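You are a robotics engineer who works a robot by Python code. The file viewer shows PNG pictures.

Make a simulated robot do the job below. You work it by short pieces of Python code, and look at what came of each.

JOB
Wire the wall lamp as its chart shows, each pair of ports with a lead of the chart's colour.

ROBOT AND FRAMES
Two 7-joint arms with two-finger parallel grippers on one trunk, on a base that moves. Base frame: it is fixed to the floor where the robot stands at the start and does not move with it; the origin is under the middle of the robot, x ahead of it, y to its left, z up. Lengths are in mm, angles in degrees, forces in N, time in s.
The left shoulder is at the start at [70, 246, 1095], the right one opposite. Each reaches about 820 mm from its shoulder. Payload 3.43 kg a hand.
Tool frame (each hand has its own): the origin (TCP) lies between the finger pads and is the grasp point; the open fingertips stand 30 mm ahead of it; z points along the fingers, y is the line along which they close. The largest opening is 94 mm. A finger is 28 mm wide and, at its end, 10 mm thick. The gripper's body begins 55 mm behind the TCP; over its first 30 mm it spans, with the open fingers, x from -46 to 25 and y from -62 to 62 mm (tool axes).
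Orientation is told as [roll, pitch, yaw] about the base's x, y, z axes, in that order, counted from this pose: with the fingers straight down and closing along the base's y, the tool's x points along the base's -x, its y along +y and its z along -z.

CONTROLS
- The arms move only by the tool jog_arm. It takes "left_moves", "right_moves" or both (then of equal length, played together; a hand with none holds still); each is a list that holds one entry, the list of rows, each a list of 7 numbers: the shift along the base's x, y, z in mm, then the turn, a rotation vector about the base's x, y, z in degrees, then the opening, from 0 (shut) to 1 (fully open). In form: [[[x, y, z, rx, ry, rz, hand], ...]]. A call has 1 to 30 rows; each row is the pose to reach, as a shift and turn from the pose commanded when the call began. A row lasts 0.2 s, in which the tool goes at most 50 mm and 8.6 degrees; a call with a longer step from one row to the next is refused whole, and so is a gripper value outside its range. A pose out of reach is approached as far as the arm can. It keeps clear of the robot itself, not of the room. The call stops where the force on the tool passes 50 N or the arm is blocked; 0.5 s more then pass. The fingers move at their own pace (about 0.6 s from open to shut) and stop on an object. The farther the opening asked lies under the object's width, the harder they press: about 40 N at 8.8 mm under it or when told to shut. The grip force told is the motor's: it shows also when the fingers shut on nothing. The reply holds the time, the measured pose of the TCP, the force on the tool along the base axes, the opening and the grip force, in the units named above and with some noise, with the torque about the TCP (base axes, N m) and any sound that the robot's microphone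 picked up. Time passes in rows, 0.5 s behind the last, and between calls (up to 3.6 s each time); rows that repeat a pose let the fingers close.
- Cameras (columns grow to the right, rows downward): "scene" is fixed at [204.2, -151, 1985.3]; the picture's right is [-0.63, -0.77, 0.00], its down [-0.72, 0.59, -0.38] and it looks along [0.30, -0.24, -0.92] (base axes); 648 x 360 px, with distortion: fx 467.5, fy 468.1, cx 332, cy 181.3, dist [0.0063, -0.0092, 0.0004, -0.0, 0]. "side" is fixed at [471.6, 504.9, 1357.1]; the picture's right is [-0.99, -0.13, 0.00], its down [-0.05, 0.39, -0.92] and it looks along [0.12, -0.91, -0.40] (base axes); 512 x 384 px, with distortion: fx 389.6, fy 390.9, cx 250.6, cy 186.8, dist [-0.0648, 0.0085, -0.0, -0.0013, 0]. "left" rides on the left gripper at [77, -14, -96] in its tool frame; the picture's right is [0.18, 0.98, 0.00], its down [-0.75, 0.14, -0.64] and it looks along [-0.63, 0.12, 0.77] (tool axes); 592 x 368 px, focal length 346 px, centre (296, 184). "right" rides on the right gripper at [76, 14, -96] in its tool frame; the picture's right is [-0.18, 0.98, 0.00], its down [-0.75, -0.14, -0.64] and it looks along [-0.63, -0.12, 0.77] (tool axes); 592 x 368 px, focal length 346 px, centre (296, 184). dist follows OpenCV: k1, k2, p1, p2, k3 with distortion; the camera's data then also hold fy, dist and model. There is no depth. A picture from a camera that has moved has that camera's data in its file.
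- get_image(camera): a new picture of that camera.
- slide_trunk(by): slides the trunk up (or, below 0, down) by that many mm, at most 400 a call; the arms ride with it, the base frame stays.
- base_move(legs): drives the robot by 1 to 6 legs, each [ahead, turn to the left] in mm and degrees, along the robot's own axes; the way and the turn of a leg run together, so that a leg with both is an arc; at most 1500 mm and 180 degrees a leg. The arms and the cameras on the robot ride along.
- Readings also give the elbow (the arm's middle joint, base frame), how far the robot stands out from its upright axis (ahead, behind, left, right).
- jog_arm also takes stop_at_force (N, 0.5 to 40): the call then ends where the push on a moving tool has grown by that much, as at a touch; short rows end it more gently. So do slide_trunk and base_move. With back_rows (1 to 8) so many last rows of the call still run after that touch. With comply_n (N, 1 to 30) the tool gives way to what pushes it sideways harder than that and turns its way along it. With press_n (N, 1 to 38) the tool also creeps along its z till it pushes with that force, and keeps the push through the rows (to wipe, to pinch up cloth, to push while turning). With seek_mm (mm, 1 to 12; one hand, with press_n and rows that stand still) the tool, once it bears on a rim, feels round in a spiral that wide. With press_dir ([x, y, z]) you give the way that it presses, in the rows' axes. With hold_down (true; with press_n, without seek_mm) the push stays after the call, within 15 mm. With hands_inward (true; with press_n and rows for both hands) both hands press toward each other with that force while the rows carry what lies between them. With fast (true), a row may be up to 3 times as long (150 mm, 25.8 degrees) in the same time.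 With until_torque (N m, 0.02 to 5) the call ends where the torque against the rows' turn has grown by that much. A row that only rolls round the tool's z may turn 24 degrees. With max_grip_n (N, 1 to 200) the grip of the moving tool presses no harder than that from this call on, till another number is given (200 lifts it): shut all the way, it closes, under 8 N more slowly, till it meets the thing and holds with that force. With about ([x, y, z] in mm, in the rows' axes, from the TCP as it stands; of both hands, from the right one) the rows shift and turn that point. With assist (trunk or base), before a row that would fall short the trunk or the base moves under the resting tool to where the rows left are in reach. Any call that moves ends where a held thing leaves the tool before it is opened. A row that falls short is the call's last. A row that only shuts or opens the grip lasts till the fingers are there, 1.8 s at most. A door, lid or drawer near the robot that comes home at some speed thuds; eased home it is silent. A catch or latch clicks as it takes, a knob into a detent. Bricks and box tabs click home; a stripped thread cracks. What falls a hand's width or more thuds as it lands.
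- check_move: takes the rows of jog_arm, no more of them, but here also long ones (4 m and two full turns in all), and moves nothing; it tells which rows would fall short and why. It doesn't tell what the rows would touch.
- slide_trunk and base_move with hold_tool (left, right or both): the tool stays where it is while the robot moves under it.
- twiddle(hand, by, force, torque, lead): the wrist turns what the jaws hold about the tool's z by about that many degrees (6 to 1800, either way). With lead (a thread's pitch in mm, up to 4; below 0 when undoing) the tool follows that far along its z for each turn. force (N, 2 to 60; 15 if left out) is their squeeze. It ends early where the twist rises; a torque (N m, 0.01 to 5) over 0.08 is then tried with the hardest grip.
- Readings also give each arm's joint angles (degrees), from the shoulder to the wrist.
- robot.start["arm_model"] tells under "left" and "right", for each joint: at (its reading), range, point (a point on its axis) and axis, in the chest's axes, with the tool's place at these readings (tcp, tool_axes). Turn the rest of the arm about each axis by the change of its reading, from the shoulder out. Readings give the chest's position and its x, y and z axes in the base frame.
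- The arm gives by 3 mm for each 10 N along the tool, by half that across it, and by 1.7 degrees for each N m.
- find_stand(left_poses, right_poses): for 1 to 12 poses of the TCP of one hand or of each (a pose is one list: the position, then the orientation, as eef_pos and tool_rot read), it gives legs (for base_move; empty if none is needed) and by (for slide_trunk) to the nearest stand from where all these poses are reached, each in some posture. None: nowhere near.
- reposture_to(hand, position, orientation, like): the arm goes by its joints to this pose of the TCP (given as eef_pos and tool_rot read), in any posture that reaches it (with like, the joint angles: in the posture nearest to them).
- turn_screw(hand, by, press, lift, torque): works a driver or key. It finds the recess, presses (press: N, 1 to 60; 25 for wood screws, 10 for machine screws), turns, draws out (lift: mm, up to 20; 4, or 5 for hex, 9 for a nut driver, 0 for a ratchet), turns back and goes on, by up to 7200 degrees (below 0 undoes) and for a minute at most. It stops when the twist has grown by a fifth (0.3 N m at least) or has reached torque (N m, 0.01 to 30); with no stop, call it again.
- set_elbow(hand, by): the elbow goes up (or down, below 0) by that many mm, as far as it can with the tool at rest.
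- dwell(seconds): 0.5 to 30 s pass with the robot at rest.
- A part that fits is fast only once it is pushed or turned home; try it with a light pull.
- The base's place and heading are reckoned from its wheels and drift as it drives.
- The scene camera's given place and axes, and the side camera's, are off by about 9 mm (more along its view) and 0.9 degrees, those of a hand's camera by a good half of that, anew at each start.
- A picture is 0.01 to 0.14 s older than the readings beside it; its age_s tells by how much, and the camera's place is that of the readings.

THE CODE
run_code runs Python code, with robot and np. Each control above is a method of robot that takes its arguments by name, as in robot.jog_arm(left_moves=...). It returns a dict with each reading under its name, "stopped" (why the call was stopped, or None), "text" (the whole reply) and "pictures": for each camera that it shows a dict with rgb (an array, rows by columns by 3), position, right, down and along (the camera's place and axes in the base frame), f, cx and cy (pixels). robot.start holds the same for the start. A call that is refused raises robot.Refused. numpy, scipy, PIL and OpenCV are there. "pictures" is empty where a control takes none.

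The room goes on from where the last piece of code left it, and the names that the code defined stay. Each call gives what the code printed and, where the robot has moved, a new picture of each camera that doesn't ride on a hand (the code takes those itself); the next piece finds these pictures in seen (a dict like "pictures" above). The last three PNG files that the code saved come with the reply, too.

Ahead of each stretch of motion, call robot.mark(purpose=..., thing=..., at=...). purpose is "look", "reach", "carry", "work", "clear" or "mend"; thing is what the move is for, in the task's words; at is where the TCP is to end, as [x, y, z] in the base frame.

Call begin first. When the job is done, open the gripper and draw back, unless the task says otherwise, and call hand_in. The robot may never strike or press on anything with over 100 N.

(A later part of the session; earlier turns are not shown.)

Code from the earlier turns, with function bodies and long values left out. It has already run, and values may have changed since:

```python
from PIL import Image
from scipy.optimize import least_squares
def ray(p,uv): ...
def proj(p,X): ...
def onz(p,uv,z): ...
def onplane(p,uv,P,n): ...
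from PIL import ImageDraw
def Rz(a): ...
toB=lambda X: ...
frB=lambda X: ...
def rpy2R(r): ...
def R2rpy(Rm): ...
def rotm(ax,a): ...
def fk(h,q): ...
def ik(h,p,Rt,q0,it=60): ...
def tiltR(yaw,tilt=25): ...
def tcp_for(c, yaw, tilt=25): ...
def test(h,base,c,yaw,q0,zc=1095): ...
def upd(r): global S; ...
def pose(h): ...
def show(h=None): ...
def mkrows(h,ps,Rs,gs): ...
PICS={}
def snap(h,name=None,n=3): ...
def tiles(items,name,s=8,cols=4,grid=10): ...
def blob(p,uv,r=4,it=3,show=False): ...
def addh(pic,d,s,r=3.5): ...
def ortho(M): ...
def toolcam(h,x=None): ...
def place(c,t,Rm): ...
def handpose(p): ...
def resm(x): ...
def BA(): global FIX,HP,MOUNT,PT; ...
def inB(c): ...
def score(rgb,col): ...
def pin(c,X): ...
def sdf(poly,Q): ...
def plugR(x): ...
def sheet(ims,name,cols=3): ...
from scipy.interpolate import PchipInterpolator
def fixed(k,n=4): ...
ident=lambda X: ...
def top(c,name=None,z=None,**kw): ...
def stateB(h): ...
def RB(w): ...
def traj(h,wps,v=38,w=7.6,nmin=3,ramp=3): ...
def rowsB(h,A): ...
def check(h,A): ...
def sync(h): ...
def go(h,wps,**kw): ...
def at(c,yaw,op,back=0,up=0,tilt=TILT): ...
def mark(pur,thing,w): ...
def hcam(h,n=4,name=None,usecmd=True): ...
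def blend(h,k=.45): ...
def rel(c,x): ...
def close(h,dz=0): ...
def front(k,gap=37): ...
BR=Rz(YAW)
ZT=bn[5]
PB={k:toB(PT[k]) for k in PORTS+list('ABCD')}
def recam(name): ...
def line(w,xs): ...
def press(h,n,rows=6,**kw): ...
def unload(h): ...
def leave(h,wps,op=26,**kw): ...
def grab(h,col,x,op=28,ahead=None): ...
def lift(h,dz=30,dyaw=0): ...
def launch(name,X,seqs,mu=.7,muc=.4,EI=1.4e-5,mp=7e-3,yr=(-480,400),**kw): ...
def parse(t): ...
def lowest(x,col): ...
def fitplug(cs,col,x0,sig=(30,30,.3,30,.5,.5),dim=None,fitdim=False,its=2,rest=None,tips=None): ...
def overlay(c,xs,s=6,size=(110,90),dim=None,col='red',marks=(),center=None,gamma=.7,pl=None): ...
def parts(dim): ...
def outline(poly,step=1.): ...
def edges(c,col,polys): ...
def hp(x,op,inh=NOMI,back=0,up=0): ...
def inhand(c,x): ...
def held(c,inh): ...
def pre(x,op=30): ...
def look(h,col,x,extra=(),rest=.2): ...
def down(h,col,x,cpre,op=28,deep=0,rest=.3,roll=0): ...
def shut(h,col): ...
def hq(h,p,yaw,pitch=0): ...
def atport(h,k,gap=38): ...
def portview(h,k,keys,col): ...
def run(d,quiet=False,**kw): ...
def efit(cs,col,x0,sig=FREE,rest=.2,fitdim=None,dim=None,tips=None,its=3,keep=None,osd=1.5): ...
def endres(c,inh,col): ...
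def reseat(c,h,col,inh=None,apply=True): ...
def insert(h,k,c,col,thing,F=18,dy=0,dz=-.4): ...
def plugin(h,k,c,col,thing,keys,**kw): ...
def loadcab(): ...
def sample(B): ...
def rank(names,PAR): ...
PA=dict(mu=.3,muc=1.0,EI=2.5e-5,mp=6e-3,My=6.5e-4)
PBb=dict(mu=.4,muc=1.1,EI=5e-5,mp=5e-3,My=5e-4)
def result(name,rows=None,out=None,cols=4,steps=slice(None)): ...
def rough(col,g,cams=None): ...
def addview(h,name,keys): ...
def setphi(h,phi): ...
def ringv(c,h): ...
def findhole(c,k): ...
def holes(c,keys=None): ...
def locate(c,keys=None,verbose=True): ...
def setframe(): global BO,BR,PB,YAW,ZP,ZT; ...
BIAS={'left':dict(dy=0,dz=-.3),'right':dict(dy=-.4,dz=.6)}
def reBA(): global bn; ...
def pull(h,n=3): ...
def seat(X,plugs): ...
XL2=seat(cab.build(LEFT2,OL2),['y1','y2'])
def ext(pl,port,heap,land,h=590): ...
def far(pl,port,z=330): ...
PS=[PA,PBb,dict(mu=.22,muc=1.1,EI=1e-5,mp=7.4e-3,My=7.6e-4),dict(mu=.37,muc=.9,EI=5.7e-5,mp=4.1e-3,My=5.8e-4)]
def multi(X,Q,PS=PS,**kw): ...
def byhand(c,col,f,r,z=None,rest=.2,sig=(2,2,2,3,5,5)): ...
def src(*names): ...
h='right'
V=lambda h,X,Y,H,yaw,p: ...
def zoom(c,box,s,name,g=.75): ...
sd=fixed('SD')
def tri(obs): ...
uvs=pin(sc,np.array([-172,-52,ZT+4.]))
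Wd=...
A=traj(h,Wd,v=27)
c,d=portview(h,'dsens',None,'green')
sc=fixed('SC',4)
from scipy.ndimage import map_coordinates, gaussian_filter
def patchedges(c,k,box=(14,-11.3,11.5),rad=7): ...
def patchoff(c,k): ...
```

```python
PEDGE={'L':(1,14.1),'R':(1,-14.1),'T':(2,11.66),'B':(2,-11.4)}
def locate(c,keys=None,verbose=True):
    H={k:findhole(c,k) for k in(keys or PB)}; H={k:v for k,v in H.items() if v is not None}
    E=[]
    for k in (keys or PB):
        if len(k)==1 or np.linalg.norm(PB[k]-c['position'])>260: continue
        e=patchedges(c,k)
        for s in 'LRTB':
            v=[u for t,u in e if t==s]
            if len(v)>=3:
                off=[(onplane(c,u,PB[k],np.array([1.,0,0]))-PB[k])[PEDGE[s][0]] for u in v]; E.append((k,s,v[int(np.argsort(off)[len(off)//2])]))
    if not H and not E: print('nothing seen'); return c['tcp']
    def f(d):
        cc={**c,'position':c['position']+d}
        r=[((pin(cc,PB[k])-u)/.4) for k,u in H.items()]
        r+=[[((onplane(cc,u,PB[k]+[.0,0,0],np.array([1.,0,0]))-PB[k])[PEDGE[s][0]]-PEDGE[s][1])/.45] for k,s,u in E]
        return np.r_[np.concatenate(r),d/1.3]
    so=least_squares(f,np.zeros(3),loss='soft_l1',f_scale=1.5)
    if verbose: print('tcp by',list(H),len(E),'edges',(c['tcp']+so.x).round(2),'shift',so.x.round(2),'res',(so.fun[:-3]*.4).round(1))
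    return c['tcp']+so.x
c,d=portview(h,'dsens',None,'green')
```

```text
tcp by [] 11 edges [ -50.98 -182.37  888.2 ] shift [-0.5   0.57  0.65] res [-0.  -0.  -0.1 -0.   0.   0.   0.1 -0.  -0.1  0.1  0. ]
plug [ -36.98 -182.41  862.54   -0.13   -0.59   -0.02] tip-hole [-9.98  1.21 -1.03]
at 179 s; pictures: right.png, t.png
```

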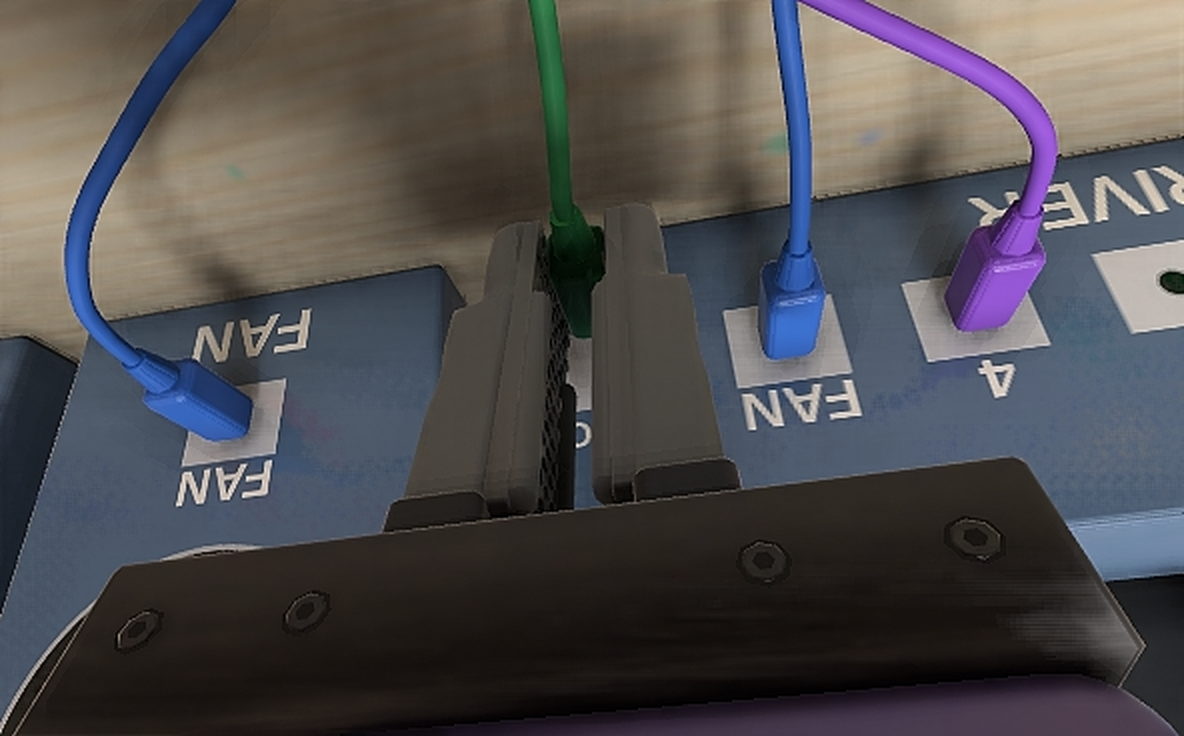

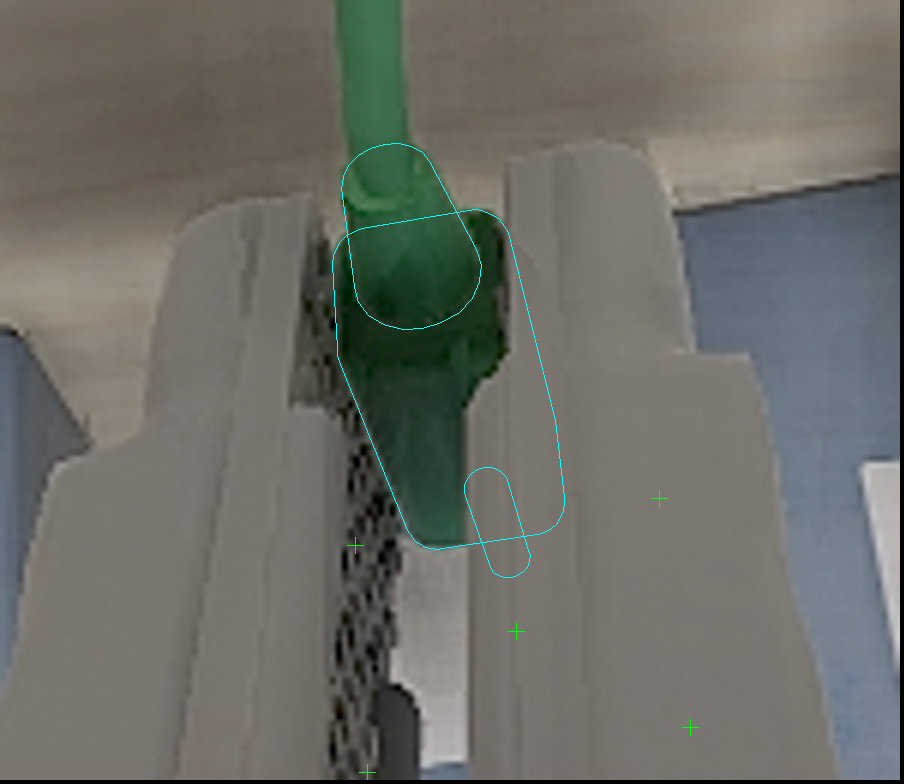

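```python
setphi(h,22.4)
c2=plugin(h,'dsens',c,'green','green lead',None,**BIAS[h])
```

```text
[-2.94 29.34 22.4 ]
right err [-9.4  0.5  0.5] [-0.   0.5  0.2]
right B [ -27.5 -184.6  890.3] rpyB [ -0.  -21.9   0.3] F(B) [-7.  -1.   0.9] open 11.7 grip 39.4 q [88, 53, 87, 94, -83, -83, 68]
t 182.5 stopped stopped in row 16 (right hand): the force on the tool changed by as much as was asked; the commanded pose now lies on the row's line, as far along as the tool got
['heard: snap', "stopped in row 16 (right hand): the force on the tool changed by as much as was asked; the commanded pose now lies on the row's line, as far along as the tool got"]
expected seat [ -28.5 -183.9  889.6]
tcp by [] 9 edges [ -28.5  -183.79  890.41] shift [-0.94  0.71  0.5 ] res [-0.  -0.  -0.1 -0.1 -0.  -0.1  0.   0.1  0.1]
pull force [ 1.3  1.3 -2.5] X [ -27.8 -184.8  890. ]
tcp by [] 9 edges [ -28.73 -184.    889.98] shift [-0.45  0.61  0.38] res [-0.  -0.  -0.1 -0.   0.  -0.   0.  -0.  -0. ]
at 184 s; pictures: scene, side, right.png
```

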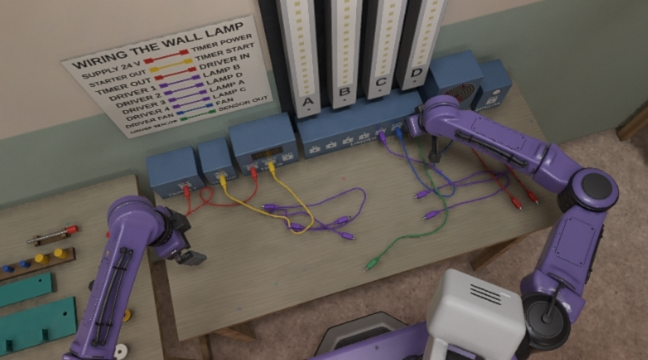

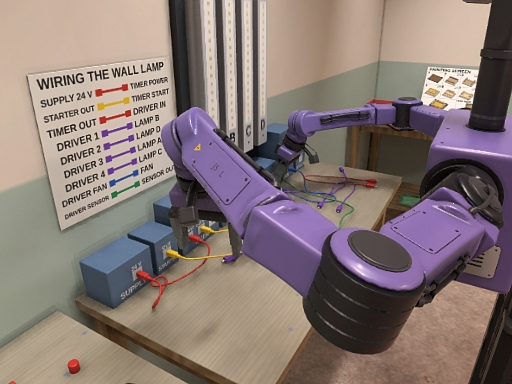

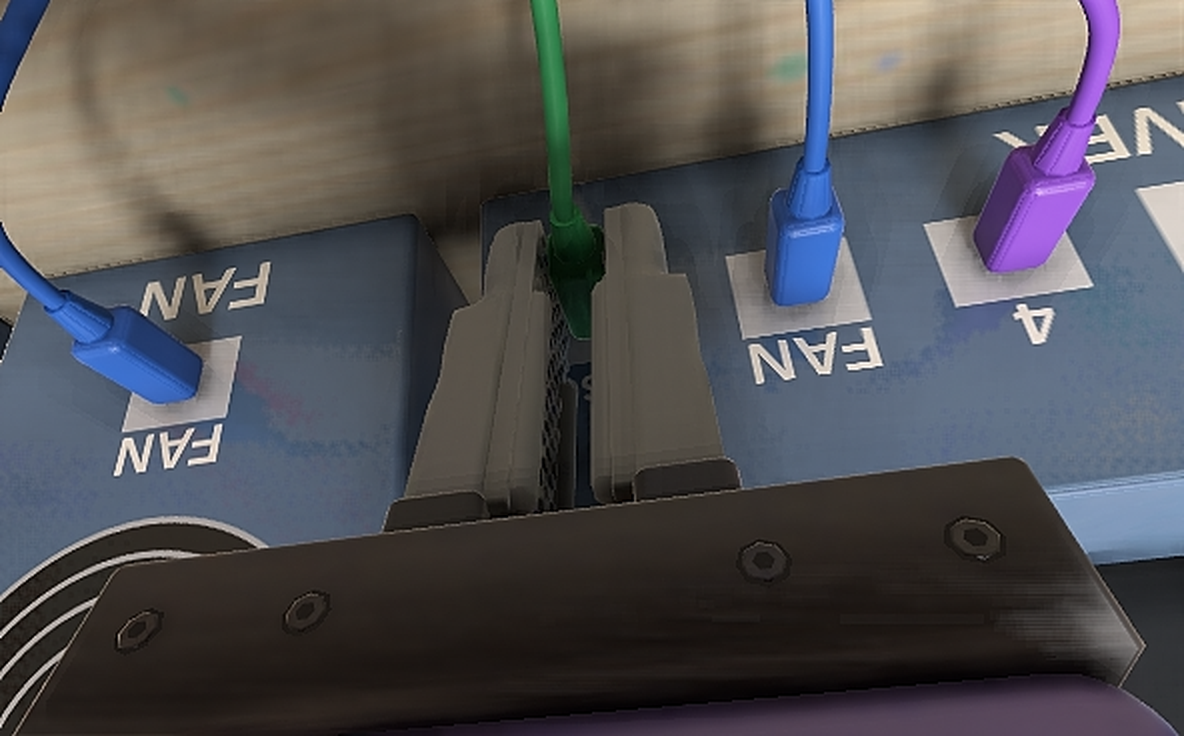

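```python
r=pull(h,3.2)
sc=fixed('SC',24); top(sc,'top.png',xr=(-280,-60),yr=(-30,310),s=5,grid=50)
cl=hcam('left',12); zoom(cl,(150,130,340,240),9,'z.png',g=.6)
```

```text
pull force [ 5.1  1.8 -1.6] X [ -27.9 -184.8  889.9]
at 185 s; pictures: scene, side, top.png, z.png
```

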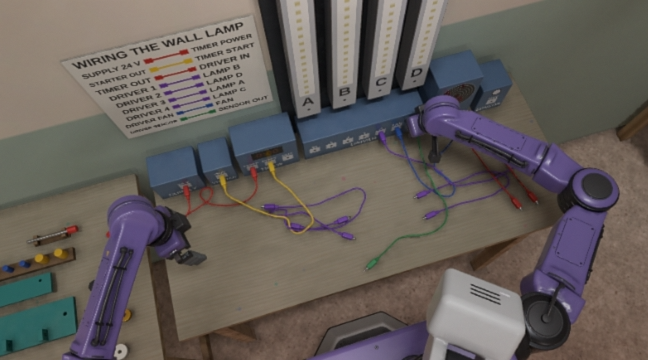

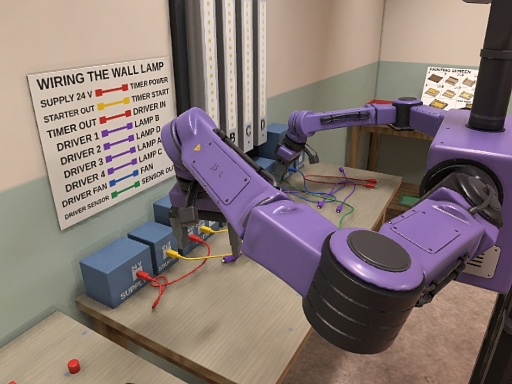

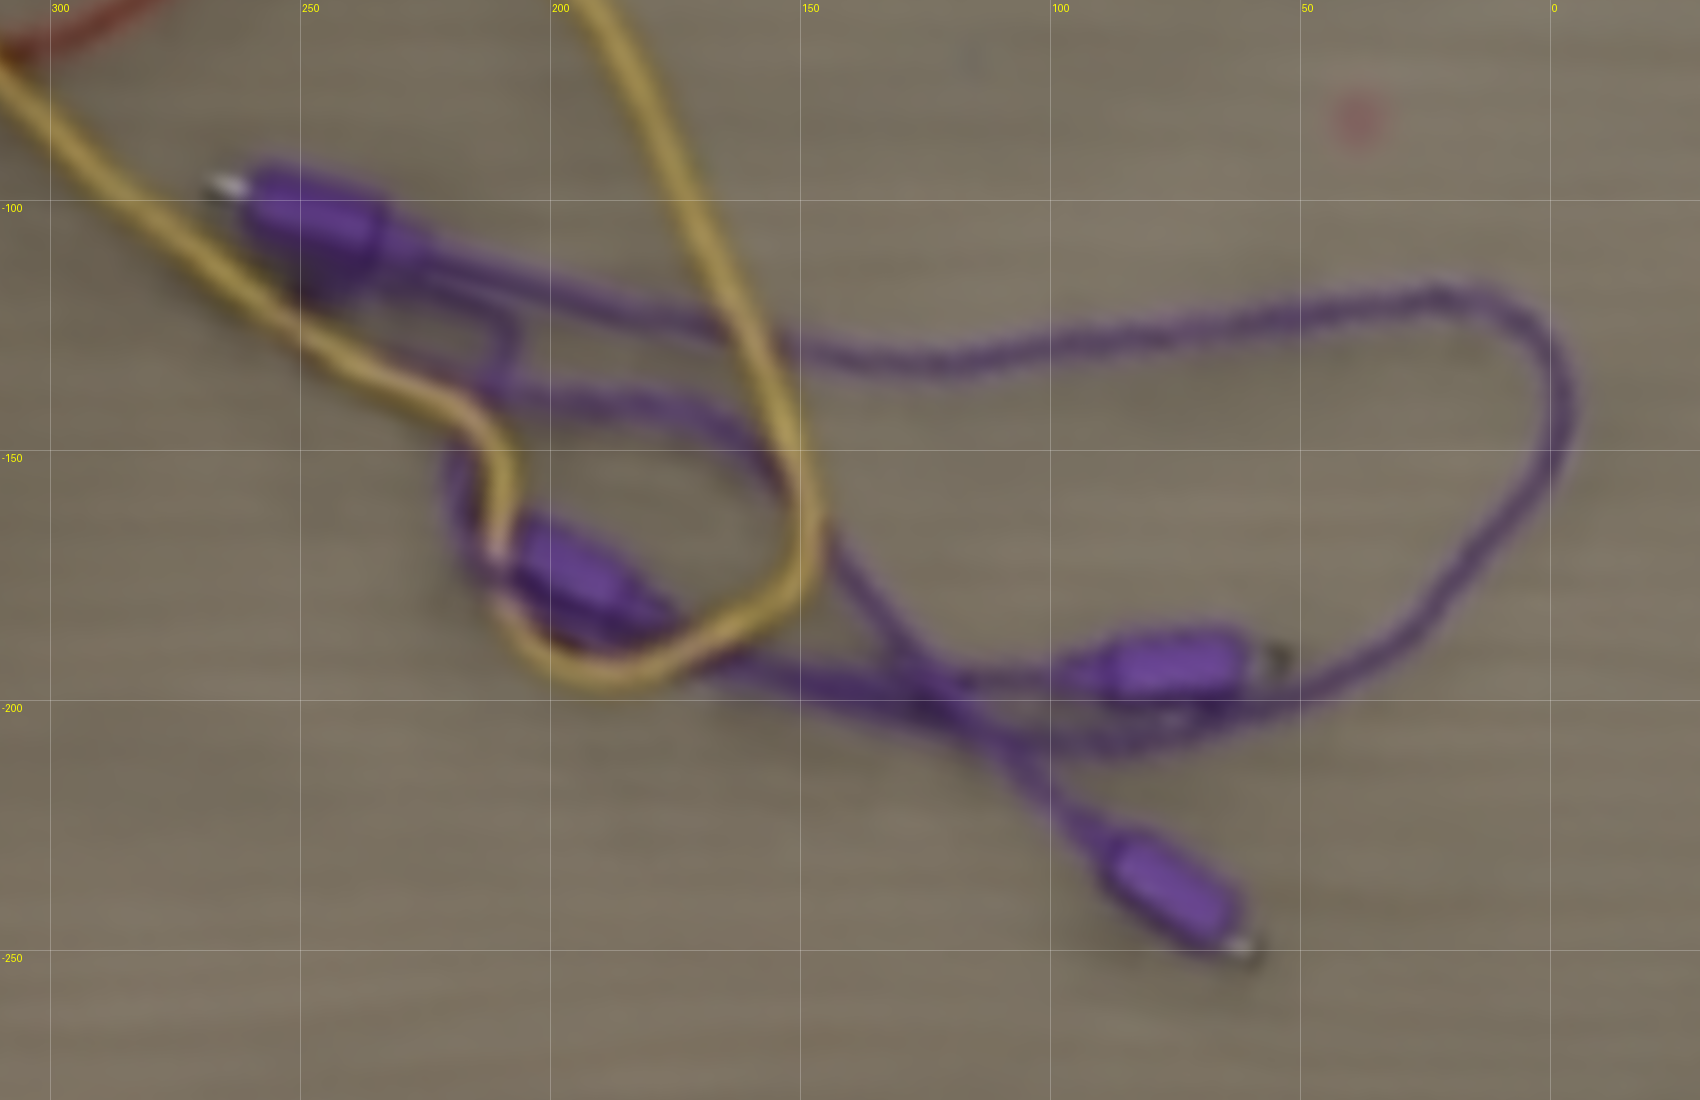

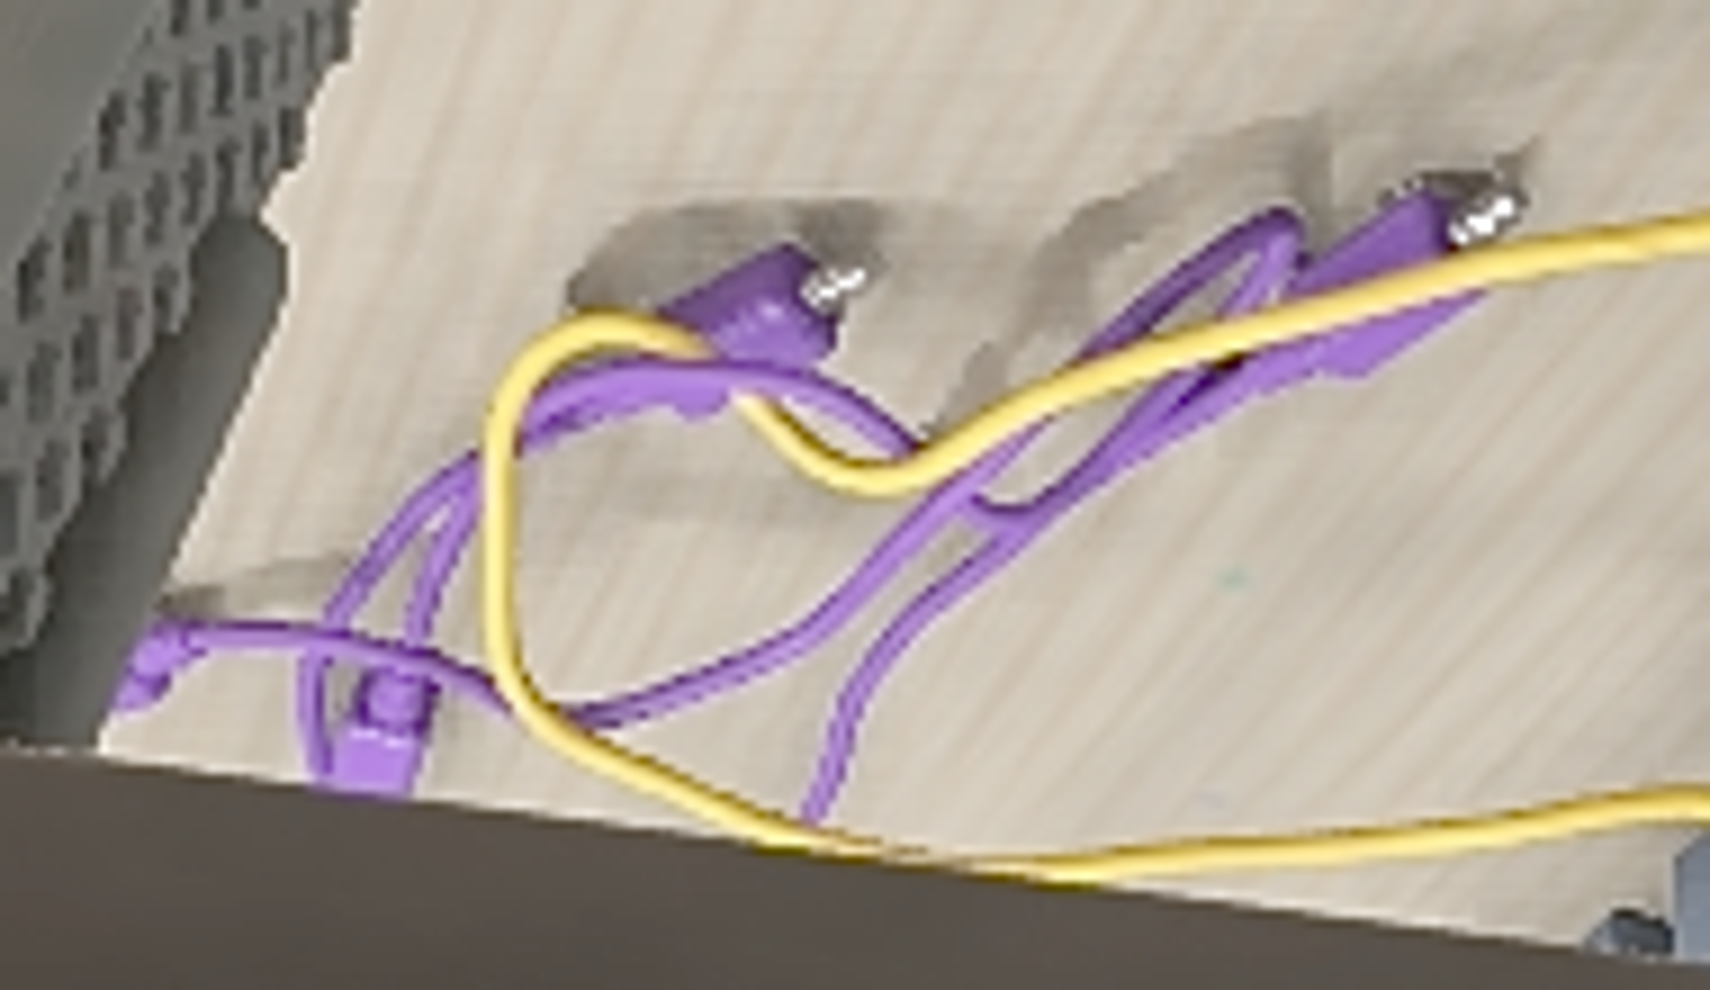

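```python
import os; print(os.getcwd(), os.cpu_count()); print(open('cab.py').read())
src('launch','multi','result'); print(PA,PBb,PS)
```

```text
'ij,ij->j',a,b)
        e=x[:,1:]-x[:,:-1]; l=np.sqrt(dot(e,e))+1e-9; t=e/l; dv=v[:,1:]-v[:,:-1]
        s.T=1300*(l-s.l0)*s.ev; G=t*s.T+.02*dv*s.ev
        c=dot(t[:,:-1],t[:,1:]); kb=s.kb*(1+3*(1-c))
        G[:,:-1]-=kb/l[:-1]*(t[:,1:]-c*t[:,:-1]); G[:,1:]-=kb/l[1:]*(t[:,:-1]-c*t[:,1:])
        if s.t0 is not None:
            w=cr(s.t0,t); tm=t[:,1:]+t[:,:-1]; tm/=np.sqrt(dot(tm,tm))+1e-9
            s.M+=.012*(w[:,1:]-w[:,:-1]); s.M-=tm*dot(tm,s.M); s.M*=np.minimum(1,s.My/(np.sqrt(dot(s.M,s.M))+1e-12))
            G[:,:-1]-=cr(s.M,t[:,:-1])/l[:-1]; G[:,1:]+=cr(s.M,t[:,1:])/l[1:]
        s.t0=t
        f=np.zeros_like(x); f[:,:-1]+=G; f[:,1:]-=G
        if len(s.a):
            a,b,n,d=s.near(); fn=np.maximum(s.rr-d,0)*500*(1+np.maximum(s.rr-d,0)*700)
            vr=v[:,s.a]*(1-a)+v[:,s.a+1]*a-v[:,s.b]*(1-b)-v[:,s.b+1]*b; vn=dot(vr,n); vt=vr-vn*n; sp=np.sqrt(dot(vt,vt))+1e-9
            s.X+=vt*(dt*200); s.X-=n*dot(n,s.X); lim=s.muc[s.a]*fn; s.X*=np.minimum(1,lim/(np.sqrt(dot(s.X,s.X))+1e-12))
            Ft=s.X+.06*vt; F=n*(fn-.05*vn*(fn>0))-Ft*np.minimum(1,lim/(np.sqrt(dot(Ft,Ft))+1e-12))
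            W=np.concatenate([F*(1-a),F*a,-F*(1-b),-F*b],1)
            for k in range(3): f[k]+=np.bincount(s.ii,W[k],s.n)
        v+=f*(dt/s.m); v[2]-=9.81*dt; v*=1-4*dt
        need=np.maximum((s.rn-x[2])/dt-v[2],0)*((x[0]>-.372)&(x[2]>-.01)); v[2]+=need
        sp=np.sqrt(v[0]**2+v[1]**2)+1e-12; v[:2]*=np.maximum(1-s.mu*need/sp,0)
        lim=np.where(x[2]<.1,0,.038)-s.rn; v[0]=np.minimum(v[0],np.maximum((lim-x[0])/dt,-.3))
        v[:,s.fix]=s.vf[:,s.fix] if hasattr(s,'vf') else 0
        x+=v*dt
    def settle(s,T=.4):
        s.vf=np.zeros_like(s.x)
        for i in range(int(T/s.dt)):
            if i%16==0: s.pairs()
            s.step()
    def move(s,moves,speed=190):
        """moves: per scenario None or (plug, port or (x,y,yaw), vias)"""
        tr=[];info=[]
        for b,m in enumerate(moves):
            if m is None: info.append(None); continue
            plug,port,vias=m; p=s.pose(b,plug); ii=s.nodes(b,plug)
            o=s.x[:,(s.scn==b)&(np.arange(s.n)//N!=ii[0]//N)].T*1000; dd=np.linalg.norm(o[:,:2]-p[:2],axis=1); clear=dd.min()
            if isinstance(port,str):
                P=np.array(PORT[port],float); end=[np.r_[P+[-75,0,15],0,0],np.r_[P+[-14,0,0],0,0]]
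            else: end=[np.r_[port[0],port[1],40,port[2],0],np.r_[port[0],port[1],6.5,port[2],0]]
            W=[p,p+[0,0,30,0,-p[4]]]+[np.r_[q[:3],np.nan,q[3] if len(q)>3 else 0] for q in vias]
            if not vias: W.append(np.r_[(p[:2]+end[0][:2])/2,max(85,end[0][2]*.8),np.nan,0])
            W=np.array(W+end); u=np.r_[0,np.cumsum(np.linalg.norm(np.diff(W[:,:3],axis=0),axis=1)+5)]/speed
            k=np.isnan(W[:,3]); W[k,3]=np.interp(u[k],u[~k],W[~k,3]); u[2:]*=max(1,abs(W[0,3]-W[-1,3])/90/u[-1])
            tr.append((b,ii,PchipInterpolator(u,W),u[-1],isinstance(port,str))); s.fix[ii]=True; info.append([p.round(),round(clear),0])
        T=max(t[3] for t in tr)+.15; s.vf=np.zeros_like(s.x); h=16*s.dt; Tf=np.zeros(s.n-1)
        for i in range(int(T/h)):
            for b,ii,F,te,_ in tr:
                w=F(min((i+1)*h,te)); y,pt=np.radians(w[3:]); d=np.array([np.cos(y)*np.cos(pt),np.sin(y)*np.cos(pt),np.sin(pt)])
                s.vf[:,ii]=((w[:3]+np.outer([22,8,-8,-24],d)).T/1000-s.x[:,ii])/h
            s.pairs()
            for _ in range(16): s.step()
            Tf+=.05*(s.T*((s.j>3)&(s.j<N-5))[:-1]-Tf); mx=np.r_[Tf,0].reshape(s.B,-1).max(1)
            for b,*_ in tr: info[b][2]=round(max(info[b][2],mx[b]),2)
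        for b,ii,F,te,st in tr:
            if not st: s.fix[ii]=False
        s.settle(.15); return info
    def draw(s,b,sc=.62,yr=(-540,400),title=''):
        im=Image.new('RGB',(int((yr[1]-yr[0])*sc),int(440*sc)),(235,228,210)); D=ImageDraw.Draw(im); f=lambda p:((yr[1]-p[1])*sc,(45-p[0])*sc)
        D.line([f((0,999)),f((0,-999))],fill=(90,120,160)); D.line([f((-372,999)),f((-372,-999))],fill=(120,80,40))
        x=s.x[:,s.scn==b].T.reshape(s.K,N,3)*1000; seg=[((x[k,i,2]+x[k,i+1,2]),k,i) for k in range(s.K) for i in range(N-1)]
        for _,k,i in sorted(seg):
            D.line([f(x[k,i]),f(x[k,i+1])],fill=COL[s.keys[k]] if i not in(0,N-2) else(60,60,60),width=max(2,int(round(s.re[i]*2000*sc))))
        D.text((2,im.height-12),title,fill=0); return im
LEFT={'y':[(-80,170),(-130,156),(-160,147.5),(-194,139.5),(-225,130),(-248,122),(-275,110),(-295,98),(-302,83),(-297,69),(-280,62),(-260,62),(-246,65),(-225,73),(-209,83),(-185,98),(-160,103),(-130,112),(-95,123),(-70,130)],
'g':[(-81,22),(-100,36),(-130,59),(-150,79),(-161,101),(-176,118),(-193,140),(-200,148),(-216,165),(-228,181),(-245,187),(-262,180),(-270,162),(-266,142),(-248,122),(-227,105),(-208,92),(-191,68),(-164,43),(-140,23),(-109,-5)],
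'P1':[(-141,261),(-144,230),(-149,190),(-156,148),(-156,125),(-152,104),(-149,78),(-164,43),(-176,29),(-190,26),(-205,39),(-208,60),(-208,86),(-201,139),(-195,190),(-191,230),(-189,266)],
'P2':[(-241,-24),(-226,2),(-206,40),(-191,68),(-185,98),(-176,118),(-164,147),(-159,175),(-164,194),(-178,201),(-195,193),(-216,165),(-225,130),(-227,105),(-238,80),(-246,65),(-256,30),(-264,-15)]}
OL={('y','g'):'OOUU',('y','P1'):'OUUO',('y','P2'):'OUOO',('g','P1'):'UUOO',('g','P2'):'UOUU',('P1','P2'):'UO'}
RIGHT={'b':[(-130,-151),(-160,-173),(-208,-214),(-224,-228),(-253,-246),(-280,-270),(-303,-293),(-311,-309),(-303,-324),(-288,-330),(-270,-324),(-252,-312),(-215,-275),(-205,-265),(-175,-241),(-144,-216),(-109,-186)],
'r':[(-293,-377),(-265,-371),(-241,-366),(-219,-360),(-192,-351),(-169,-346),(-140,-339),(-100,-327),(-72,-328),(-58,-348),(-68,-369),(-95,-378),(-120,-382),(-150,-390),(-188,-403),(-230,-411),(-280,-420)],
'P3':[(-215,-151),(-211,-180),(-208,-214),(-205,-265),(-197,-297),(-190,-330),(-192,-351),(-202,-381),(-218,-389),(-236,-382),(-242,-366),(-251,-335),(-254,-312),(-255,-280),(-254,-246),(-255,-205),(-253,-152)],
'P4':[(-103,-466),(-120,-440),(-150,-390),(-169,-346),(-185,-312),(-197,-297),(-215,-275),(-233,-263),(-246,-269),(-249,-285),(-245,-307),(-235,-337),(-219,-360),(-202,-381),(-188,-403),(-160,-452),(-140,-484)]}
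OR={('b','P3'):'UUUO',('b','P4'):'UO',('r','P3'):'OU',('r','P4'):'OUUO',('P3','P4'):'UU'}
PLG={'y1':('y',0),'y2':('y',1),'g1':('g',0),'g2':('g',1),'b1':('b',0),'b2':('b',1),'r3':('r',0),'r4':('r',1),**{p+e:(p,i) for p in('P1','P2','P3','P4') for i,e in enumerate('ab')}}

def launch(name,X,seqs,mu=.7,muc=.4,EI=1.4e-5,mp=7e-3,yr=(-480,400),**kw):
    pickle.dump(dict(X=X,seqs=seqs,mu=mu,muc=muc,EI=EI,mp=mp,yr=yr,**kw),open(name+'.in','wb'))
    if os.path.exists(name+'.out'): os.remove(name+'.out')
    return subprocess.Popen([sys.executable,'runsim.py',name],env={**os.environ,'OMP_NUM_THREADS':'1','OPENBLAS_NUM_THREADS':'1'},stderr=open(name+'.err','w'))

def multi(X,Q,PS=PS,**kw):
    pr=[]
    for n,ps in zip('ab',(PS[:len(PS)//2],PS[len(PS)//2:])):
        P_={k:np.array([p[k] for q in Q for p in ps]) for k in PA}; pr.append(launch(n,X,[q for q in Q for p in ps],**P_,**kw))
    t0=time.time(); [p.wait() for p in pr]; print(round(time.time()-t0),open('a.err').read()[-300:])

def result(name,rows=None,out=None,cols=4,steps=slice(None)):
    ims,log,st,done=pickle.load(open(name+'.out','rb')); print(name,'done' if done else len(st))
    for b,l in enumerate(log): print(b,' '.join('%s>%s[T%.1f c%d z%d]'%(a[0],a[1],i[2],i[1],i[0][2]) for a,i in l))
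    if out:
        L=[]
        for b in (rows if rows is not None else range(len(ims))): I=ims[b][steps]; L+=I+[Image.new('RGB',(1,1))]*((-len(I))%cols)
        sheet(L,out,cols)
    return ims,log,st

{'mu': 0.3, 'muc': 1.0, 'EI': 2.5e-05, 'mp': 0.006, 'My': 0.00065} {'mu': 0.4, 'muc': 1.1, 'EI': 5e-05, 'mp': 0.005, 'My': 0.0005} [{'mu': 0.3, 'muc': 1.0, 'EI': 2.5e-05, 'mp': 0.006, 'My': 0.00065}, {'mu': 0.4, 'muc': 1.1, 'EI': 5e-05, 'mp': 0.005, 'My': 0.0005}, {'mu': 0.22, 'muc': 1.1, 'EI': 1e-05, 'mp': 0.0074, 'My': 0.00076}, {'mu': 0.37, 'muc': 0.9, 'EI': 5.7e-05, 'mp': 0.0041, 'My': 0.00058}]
at 185 s; pictures: none, as the robot has not moved
```

```python
t=open('cab.py').read(); print(t[:t.index("def step")+60]); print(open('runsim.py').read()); print(os.cpu_count(), type(XL2), {k:v.shape for k,v in XL2.items()} if isinstance(XL2,dict) else XL2.shape)
```

```text
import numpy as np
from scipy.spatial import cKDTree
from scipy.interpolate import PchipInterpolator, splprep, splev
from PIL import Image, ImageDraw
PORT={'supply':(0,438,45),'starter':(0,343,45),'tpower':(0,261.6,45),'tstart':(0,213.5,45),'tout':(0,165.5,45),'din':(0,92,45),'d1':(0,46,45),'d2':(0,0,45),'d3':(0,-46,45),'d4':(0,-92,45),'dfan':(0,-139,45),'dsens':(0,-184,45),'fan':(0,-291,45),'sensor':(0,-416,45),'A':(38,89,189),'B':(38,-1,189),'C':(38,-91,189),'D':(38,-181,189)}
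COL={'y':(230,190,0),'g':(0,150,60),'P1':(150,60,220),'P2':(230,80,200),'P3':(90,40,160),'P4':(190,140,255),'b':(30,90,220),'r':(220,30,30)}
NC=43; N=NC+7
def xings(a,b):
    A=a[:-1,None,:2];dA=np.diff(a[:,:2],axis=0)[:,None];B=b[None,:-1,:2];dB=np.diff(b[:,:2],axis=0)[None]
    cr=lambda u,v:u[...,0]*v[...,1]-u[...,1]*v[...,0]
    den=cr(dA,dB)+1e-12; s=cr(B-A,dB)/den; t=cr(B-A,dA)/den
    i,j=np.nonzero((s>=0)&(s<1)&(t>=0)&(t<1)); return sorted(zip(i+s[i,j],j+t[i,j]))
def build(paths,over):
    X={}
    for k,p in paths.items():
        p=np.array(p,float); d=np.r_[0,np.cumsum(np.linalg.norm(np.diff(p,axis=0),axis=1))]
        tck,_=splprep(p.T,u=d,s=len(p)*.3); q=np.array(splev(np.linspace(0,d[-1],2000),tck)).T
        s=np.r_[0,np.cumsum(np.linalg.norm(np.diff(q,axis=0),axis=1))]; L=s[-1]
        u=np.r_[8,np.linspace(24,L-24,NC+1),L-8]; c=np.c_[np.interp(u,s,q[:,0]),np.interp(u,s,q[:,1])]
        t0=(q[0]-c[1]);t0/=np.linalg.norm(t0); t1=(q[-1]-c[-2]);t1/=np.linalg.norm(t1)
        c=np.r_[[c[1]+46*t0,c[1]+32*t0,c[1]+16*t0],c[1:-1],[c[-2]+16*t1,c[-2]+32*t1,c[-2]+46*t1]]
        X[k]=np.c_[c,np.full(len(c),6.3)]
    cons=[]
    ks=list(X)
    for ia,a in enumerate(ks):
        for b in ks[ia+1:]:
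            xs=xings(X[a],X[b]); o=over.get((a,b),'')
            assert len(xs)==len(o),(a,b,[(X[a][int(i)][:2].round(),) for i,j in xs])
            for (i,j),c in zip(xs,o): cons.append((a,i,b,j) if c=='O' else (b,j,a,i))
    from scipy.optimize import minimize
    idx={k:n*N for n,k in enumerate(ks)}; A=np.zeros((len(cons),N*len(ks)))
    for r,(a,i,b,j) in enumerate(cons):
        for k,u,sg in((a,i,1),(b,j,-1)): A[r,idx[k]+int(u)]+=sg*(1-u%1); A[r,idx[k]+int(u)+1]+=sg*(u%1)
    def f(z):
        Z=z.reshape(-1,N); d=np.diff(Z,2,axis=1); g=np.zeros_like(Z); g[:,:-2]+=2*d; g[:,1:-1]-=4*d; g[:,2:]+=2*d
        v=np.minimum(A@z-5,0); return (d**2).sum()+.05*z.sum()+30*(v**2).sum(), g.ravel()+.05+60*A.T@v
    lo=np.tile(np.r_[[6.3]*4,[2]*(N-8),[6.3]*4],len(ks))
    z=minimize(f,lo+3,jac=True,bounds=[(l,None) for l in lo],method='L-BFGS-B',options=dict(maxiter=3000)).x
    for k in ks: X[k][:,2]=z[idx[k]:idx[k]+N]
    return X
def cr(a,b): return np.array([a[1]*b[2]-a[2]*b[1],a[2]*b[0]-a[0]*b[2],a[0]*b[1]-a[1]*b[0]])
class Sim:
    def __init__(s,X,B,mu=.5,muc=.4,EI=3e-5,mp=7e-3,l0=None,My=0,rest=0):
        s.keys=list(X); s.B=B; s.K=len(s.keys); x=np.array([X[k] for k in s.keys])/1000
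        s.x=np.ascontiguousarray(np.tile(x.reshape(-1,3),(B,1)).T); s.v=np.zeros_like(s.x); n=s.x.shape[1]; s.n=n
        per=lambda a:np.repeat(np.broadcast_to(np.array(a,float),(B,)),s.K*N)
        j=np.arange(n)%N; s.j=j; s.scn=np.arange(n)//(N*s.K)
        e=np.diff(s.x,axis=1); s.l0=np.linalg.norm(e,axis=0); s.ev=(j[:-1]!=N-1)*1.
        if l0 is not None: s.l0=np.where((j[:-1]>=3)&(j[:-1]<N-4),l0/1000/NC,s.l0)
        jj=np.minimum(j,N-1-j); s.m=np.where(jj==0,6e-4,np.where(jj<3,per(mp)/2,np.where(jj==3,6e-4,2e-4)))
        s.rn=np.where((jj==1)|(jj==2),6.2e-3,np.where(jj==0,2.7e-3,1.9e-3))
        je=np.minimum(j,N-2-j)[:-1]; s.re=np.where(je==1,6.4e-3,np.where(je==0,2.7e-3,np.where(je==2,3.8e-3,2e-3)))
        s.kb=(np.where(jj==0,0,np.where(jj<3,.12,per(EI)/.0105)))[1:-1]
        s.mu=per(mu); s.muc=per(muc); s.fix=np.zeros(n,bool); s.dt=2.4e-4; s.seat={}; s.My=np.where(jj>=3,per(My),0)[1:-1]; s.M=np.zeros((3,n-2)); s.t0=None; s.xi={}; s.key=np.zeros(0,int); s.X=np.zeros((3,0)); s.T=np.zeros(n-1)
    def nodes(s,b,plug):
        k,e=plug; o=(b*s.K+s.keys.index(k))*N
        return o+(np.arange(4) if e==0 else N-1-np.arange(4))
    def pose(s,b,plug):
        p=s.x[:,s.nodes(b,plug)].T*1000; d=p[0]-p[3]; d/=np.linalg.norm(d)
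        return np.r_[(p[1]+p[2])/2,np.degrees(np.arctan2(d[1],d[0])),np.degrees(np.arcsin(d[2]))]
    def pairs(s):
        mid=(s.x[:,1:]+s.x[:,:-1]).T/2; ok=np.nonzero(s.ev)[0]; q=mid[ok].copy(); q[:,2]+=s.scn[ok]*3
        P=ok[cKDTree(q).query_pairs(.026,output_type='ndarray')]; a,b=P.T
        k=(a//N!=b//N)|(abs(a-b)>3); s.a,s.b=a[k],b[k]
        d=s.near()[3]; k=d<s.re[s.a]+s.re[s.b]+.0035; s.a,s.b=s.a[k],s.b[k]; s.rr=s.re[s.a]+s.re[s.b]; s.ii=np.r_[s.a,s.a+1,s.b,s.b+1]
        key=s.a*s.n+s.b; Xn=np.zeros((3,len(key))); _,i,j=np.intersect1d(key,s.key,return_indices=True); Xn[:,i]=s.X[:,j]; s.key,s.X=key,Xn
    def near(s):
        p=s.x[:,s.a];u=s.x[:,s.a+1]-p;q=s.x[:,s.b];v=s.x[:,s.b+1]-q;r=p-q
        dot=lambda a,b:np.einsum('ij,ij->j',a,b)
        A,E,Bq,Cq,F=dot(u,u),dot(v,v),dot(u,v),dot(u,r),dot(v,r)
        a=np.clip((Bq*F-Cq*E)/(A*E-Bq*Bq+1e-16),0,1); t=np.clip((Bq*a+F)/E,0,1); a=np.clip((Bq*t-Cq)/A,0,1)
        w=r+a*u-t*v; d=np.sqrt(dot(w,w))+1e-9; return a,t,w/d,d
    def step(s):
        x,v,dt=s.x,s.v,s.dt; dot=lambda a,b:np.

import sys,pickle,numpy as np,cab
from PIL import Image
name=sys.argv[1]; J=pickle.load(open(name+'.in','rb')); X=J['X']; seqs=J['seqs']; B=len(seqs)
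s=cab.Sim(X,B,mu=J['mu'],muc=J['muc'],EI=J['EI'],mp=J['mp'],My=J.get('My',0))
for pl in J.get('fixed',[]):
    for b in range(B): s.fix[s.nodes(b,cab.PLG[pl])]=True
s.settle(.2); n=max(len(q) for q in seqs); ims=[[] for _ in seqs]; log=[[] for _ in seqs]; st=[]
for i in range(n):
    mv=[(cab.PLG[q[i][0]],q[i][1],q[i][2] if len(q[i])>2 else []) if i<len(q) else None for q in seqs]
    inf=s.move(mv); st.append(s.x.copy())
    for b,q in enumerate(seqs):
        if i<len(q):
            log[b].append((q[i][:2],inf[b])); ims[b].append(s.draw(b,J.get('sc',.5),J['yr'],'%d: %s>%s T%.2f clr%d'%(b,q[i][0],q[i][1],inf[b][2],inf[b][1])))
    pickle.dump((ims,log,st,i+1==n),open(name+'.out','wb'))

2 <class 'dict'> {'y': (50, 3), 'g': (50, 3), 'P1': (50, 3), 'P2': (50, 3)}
at 185 s; pictures: none, as the robot has not moved
```

```python
import cab
from scipy.interpolate import splprep, splev
def build3(p):
    p=np.array(p,float); d=np.r_[0,np.cumsum(np.linalg.norm(np.diff(p,axis=0),axis=1))]
    tck,_=splprep(p.T,u=d,s=len(p)*.2); q=np.array(splev(np.linspace(0,d[-1],2000),tck)).T
    s=np.r_[0,np.cumsum(np.linalg.norm(np.diff(q,axis=0),axis=1))]; L=s[-1]
    u=np.linspace(24,L-24,cab.NC+1); c_=np.array([np.interp(u,s,q[:,k]) for k in range(3)]).T
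    t0=q[0]-c_[0]; t0/=np.linalg.norm(t0); t1=q[-1]-c_[-1]; t1/=np.linalg.norm(t1); print('len',round(L-48))
    return np.r_[[c_[0]+46*t0,c_[0]+32*t0,c_[0]+16*t0],c_,[c_[-1]+16*t1,c_[-1]+32*t1,c_[-1]+46*t1]]
def unpar(p):
    """top-view (X,Y) at table height + true height -> true place"""
    p=np.array(p,float); C=sc['position']; k=(C[2]-ZT-p[:,2])/(C[2]-ZT-4); p[:,:2]=C[:2]+(p[:,:2]-C[:2])*k[:,None]; return p
Yp=np.r_[[[-14,343,45],[-38,343,45]],unpar([(-42,340,44),(-72,308,39),(-105,272,33),(-133,238,28),(-143,216,26),(-157,209,23),(-175,210,20),(-190,203,19),(-195,187,21),(-188,165,25),(-175,149,28),(-155,150,30),(-125,160,35),(-90,175,40),(-58,192,43)]),[[-38,213.5,45],[-14,213.5,45]]]
Yp=np.delete(Yp,2,0)
P1p=unpar([(-103,247,12),(-111,224,9),(-124,185,4),(-132,140,2),(-131,100,2),(-125,55,2),(-120,20,2),(-126,2,2),(-143,-3,2),(-162,6,2),(-186,28,2),(-202,58,2),(-210,95,2),(-205,125,2),(-195,152,3),(-185,174,6),(-174,195,9)])
P2p=unpar([(-194,75,6.3),(-196,100,6),(-197,130,7),(-194,160,11),(-187,186,19),(-176,209,26),(-163,219,22),(-148,218,12),(-138,211,5),(-126,206,3),(-120,218,3),(-117,236,4),(-121,247,9),(-130,243,13),(-137,222,14),(-139,200,14),(-143,175,14),(-155,155,15),(-175,140,14),(-200,120,12),(-222,96,8),(-238,75,6.3)])
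XN={'y':build3(Yp),'P1':build3(P1p),'P2':build3(P2p)}
def drawX(c_,X,box,s,name):
    im=Image.fromarray((255*(c_['rgb']/255.)**.6).astype(np.uint8)).crop(box).resize(((box[2]-box[0])*s,(box[3]-box[1])*s),Image.BICUBIC); D=ImageDraw.Draw(im)
    for k,x in X.items():
        u=(pin(c_,x+[0,0,ZT])-box[:2])*s; D.line([tuple(a) for a in u],fill={'y':(255,0,0),'P1':(0,255,255),'P2':(0,200,0)}.get(k,(0,0,0)),width=2)
    im.save(name)
drawX(cl,XN,(150,130,380,240),7,'z.png'); print(sc['position'])
```

```text
len 444
len 454
len 425
[-546.56  195.21 1976.15]
at 185 s; pictures: z.png
```

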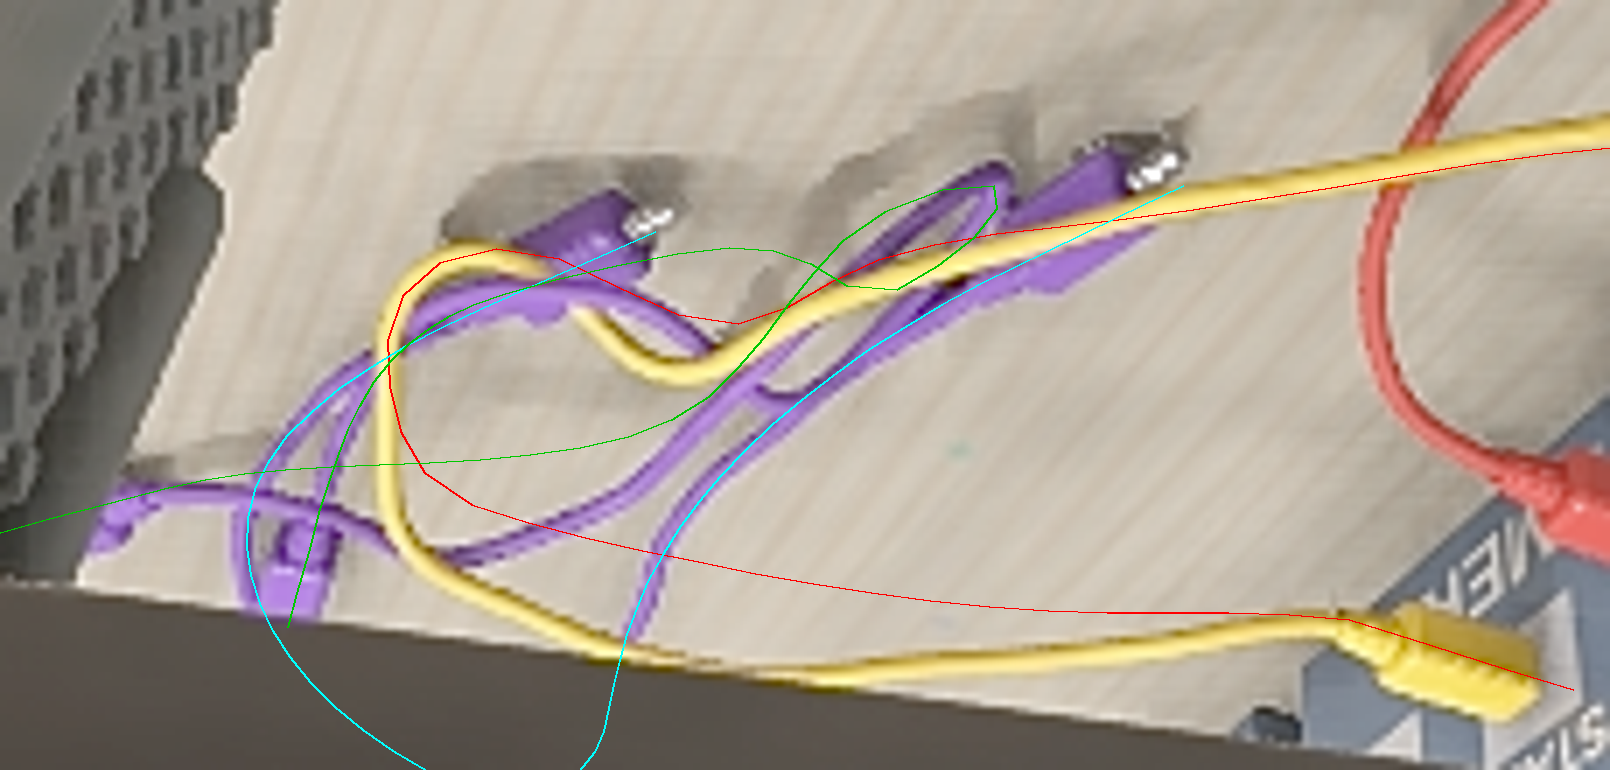

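```python
def fitz(p,poly,z0,lock={}):
    p=np.array(p,float); poly=np.array(poly,float)/9+[150,130]; d=np.r_[0,np.cumsum(np.linalg.norm(np.diff(poly,axis=0),axis=1))]
    Q=PchipInterpolator(d,poly)(np.linspace(0,d[-1],800)); T_=cKDTree(Q); z0=np.array(z0,float)
    def f(z):
        u=pin(cl,unpar(np.c_[p,z])+[0,0,ZT]); dist=T_.query(u)[0]; w=np.array([0 if i in lock else 1 for i in range(len(z))])
        return np.r_[dist*w,np.diff(z,2)/6,(z-z0)/np.where(w>0,14,.2)]
    z=least_squares(f,np.maximum(z0,2.01),bounds=(2,90),diff_step=1e-2,loss='soft_l1').x; print(z.round()); return unpar(np.c_[p,z])
from scipy.spatial import cKDTree
yl=[(1900,200),(1700,228),(1500,268),(1250,333),(1080,390),(960,455),(880,480),(800,450),(740,400),(690,350),(610,325),(540,355),(503,430),(500,560),(510,670),(560,730),(680,790),(800,843),(1000,868),(1300,850),(1700,800)]
Yp=np.r_[[[-14,343,45],[-38,343,45]],fitz([(-72,308),(-105,272),(-133,238),(-143,216),(-157,209),(-175,210),(-190,203),(-195,187),(-188,165),(-175,149),(-155,150),(-125,160),(-90,175),(-58,192)],yl,[38,33,32,33,33,24,18,22,36,50,55,56,54,48]),[[-38,213.5,45],[-14,213.5,45]]]
p2l=[(395,740),(395,700),(420,620),(450,510),(520,425),(600,385),(700,372),(800,385),(880,425),(920,460),(975,500),(1010,518),(1060,490),(1130,420),(1200,350),(1250,290),(1283,225),(1220,250),(1140,320),(1050,410),(960,495),(880,570),(800,640),(700,685),(590,718),(500,690),(420,660),(320,640),(200,638),(160,655),(130,690)]
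P2p=fitz([(-194,75),(-196,100),(-197,130),(-194,160),(-187,186),(-176,209),(-163,219),(-148,218),(-138,211),(-126,206),(-120,218),(-117,236),(-121,249),(-130,243),(-137,222),(-139,200),(-143,175),(-155,155),(-175,140),(-200,120),(-222,96),(-238,75)],p2l,[6.3,6,8,13,22,31,31,27,22,15,9,4,2,10,22,30,36,38,34,22,12,7],lock={0,21})
XN={'y':build3(Yp),'P1':build3(P1p),'P2':build3(P2p)}
drawX(cl,XN,(150,130,380,240),7,'z.png')
```

```text
[36. 34. 36. 36. 33. 25. 20. 22. 28. 39. 48. 57. 57. 53.]
[ 6.  9. 11. 13. 17. 26. 31. 33. 32. 24. 14.  9. 13. 22. 31. 34. 35. 36. 34. 21. 11.  7.]
len 453
len 454
len 430
at 185 s; pictures: z.png
```

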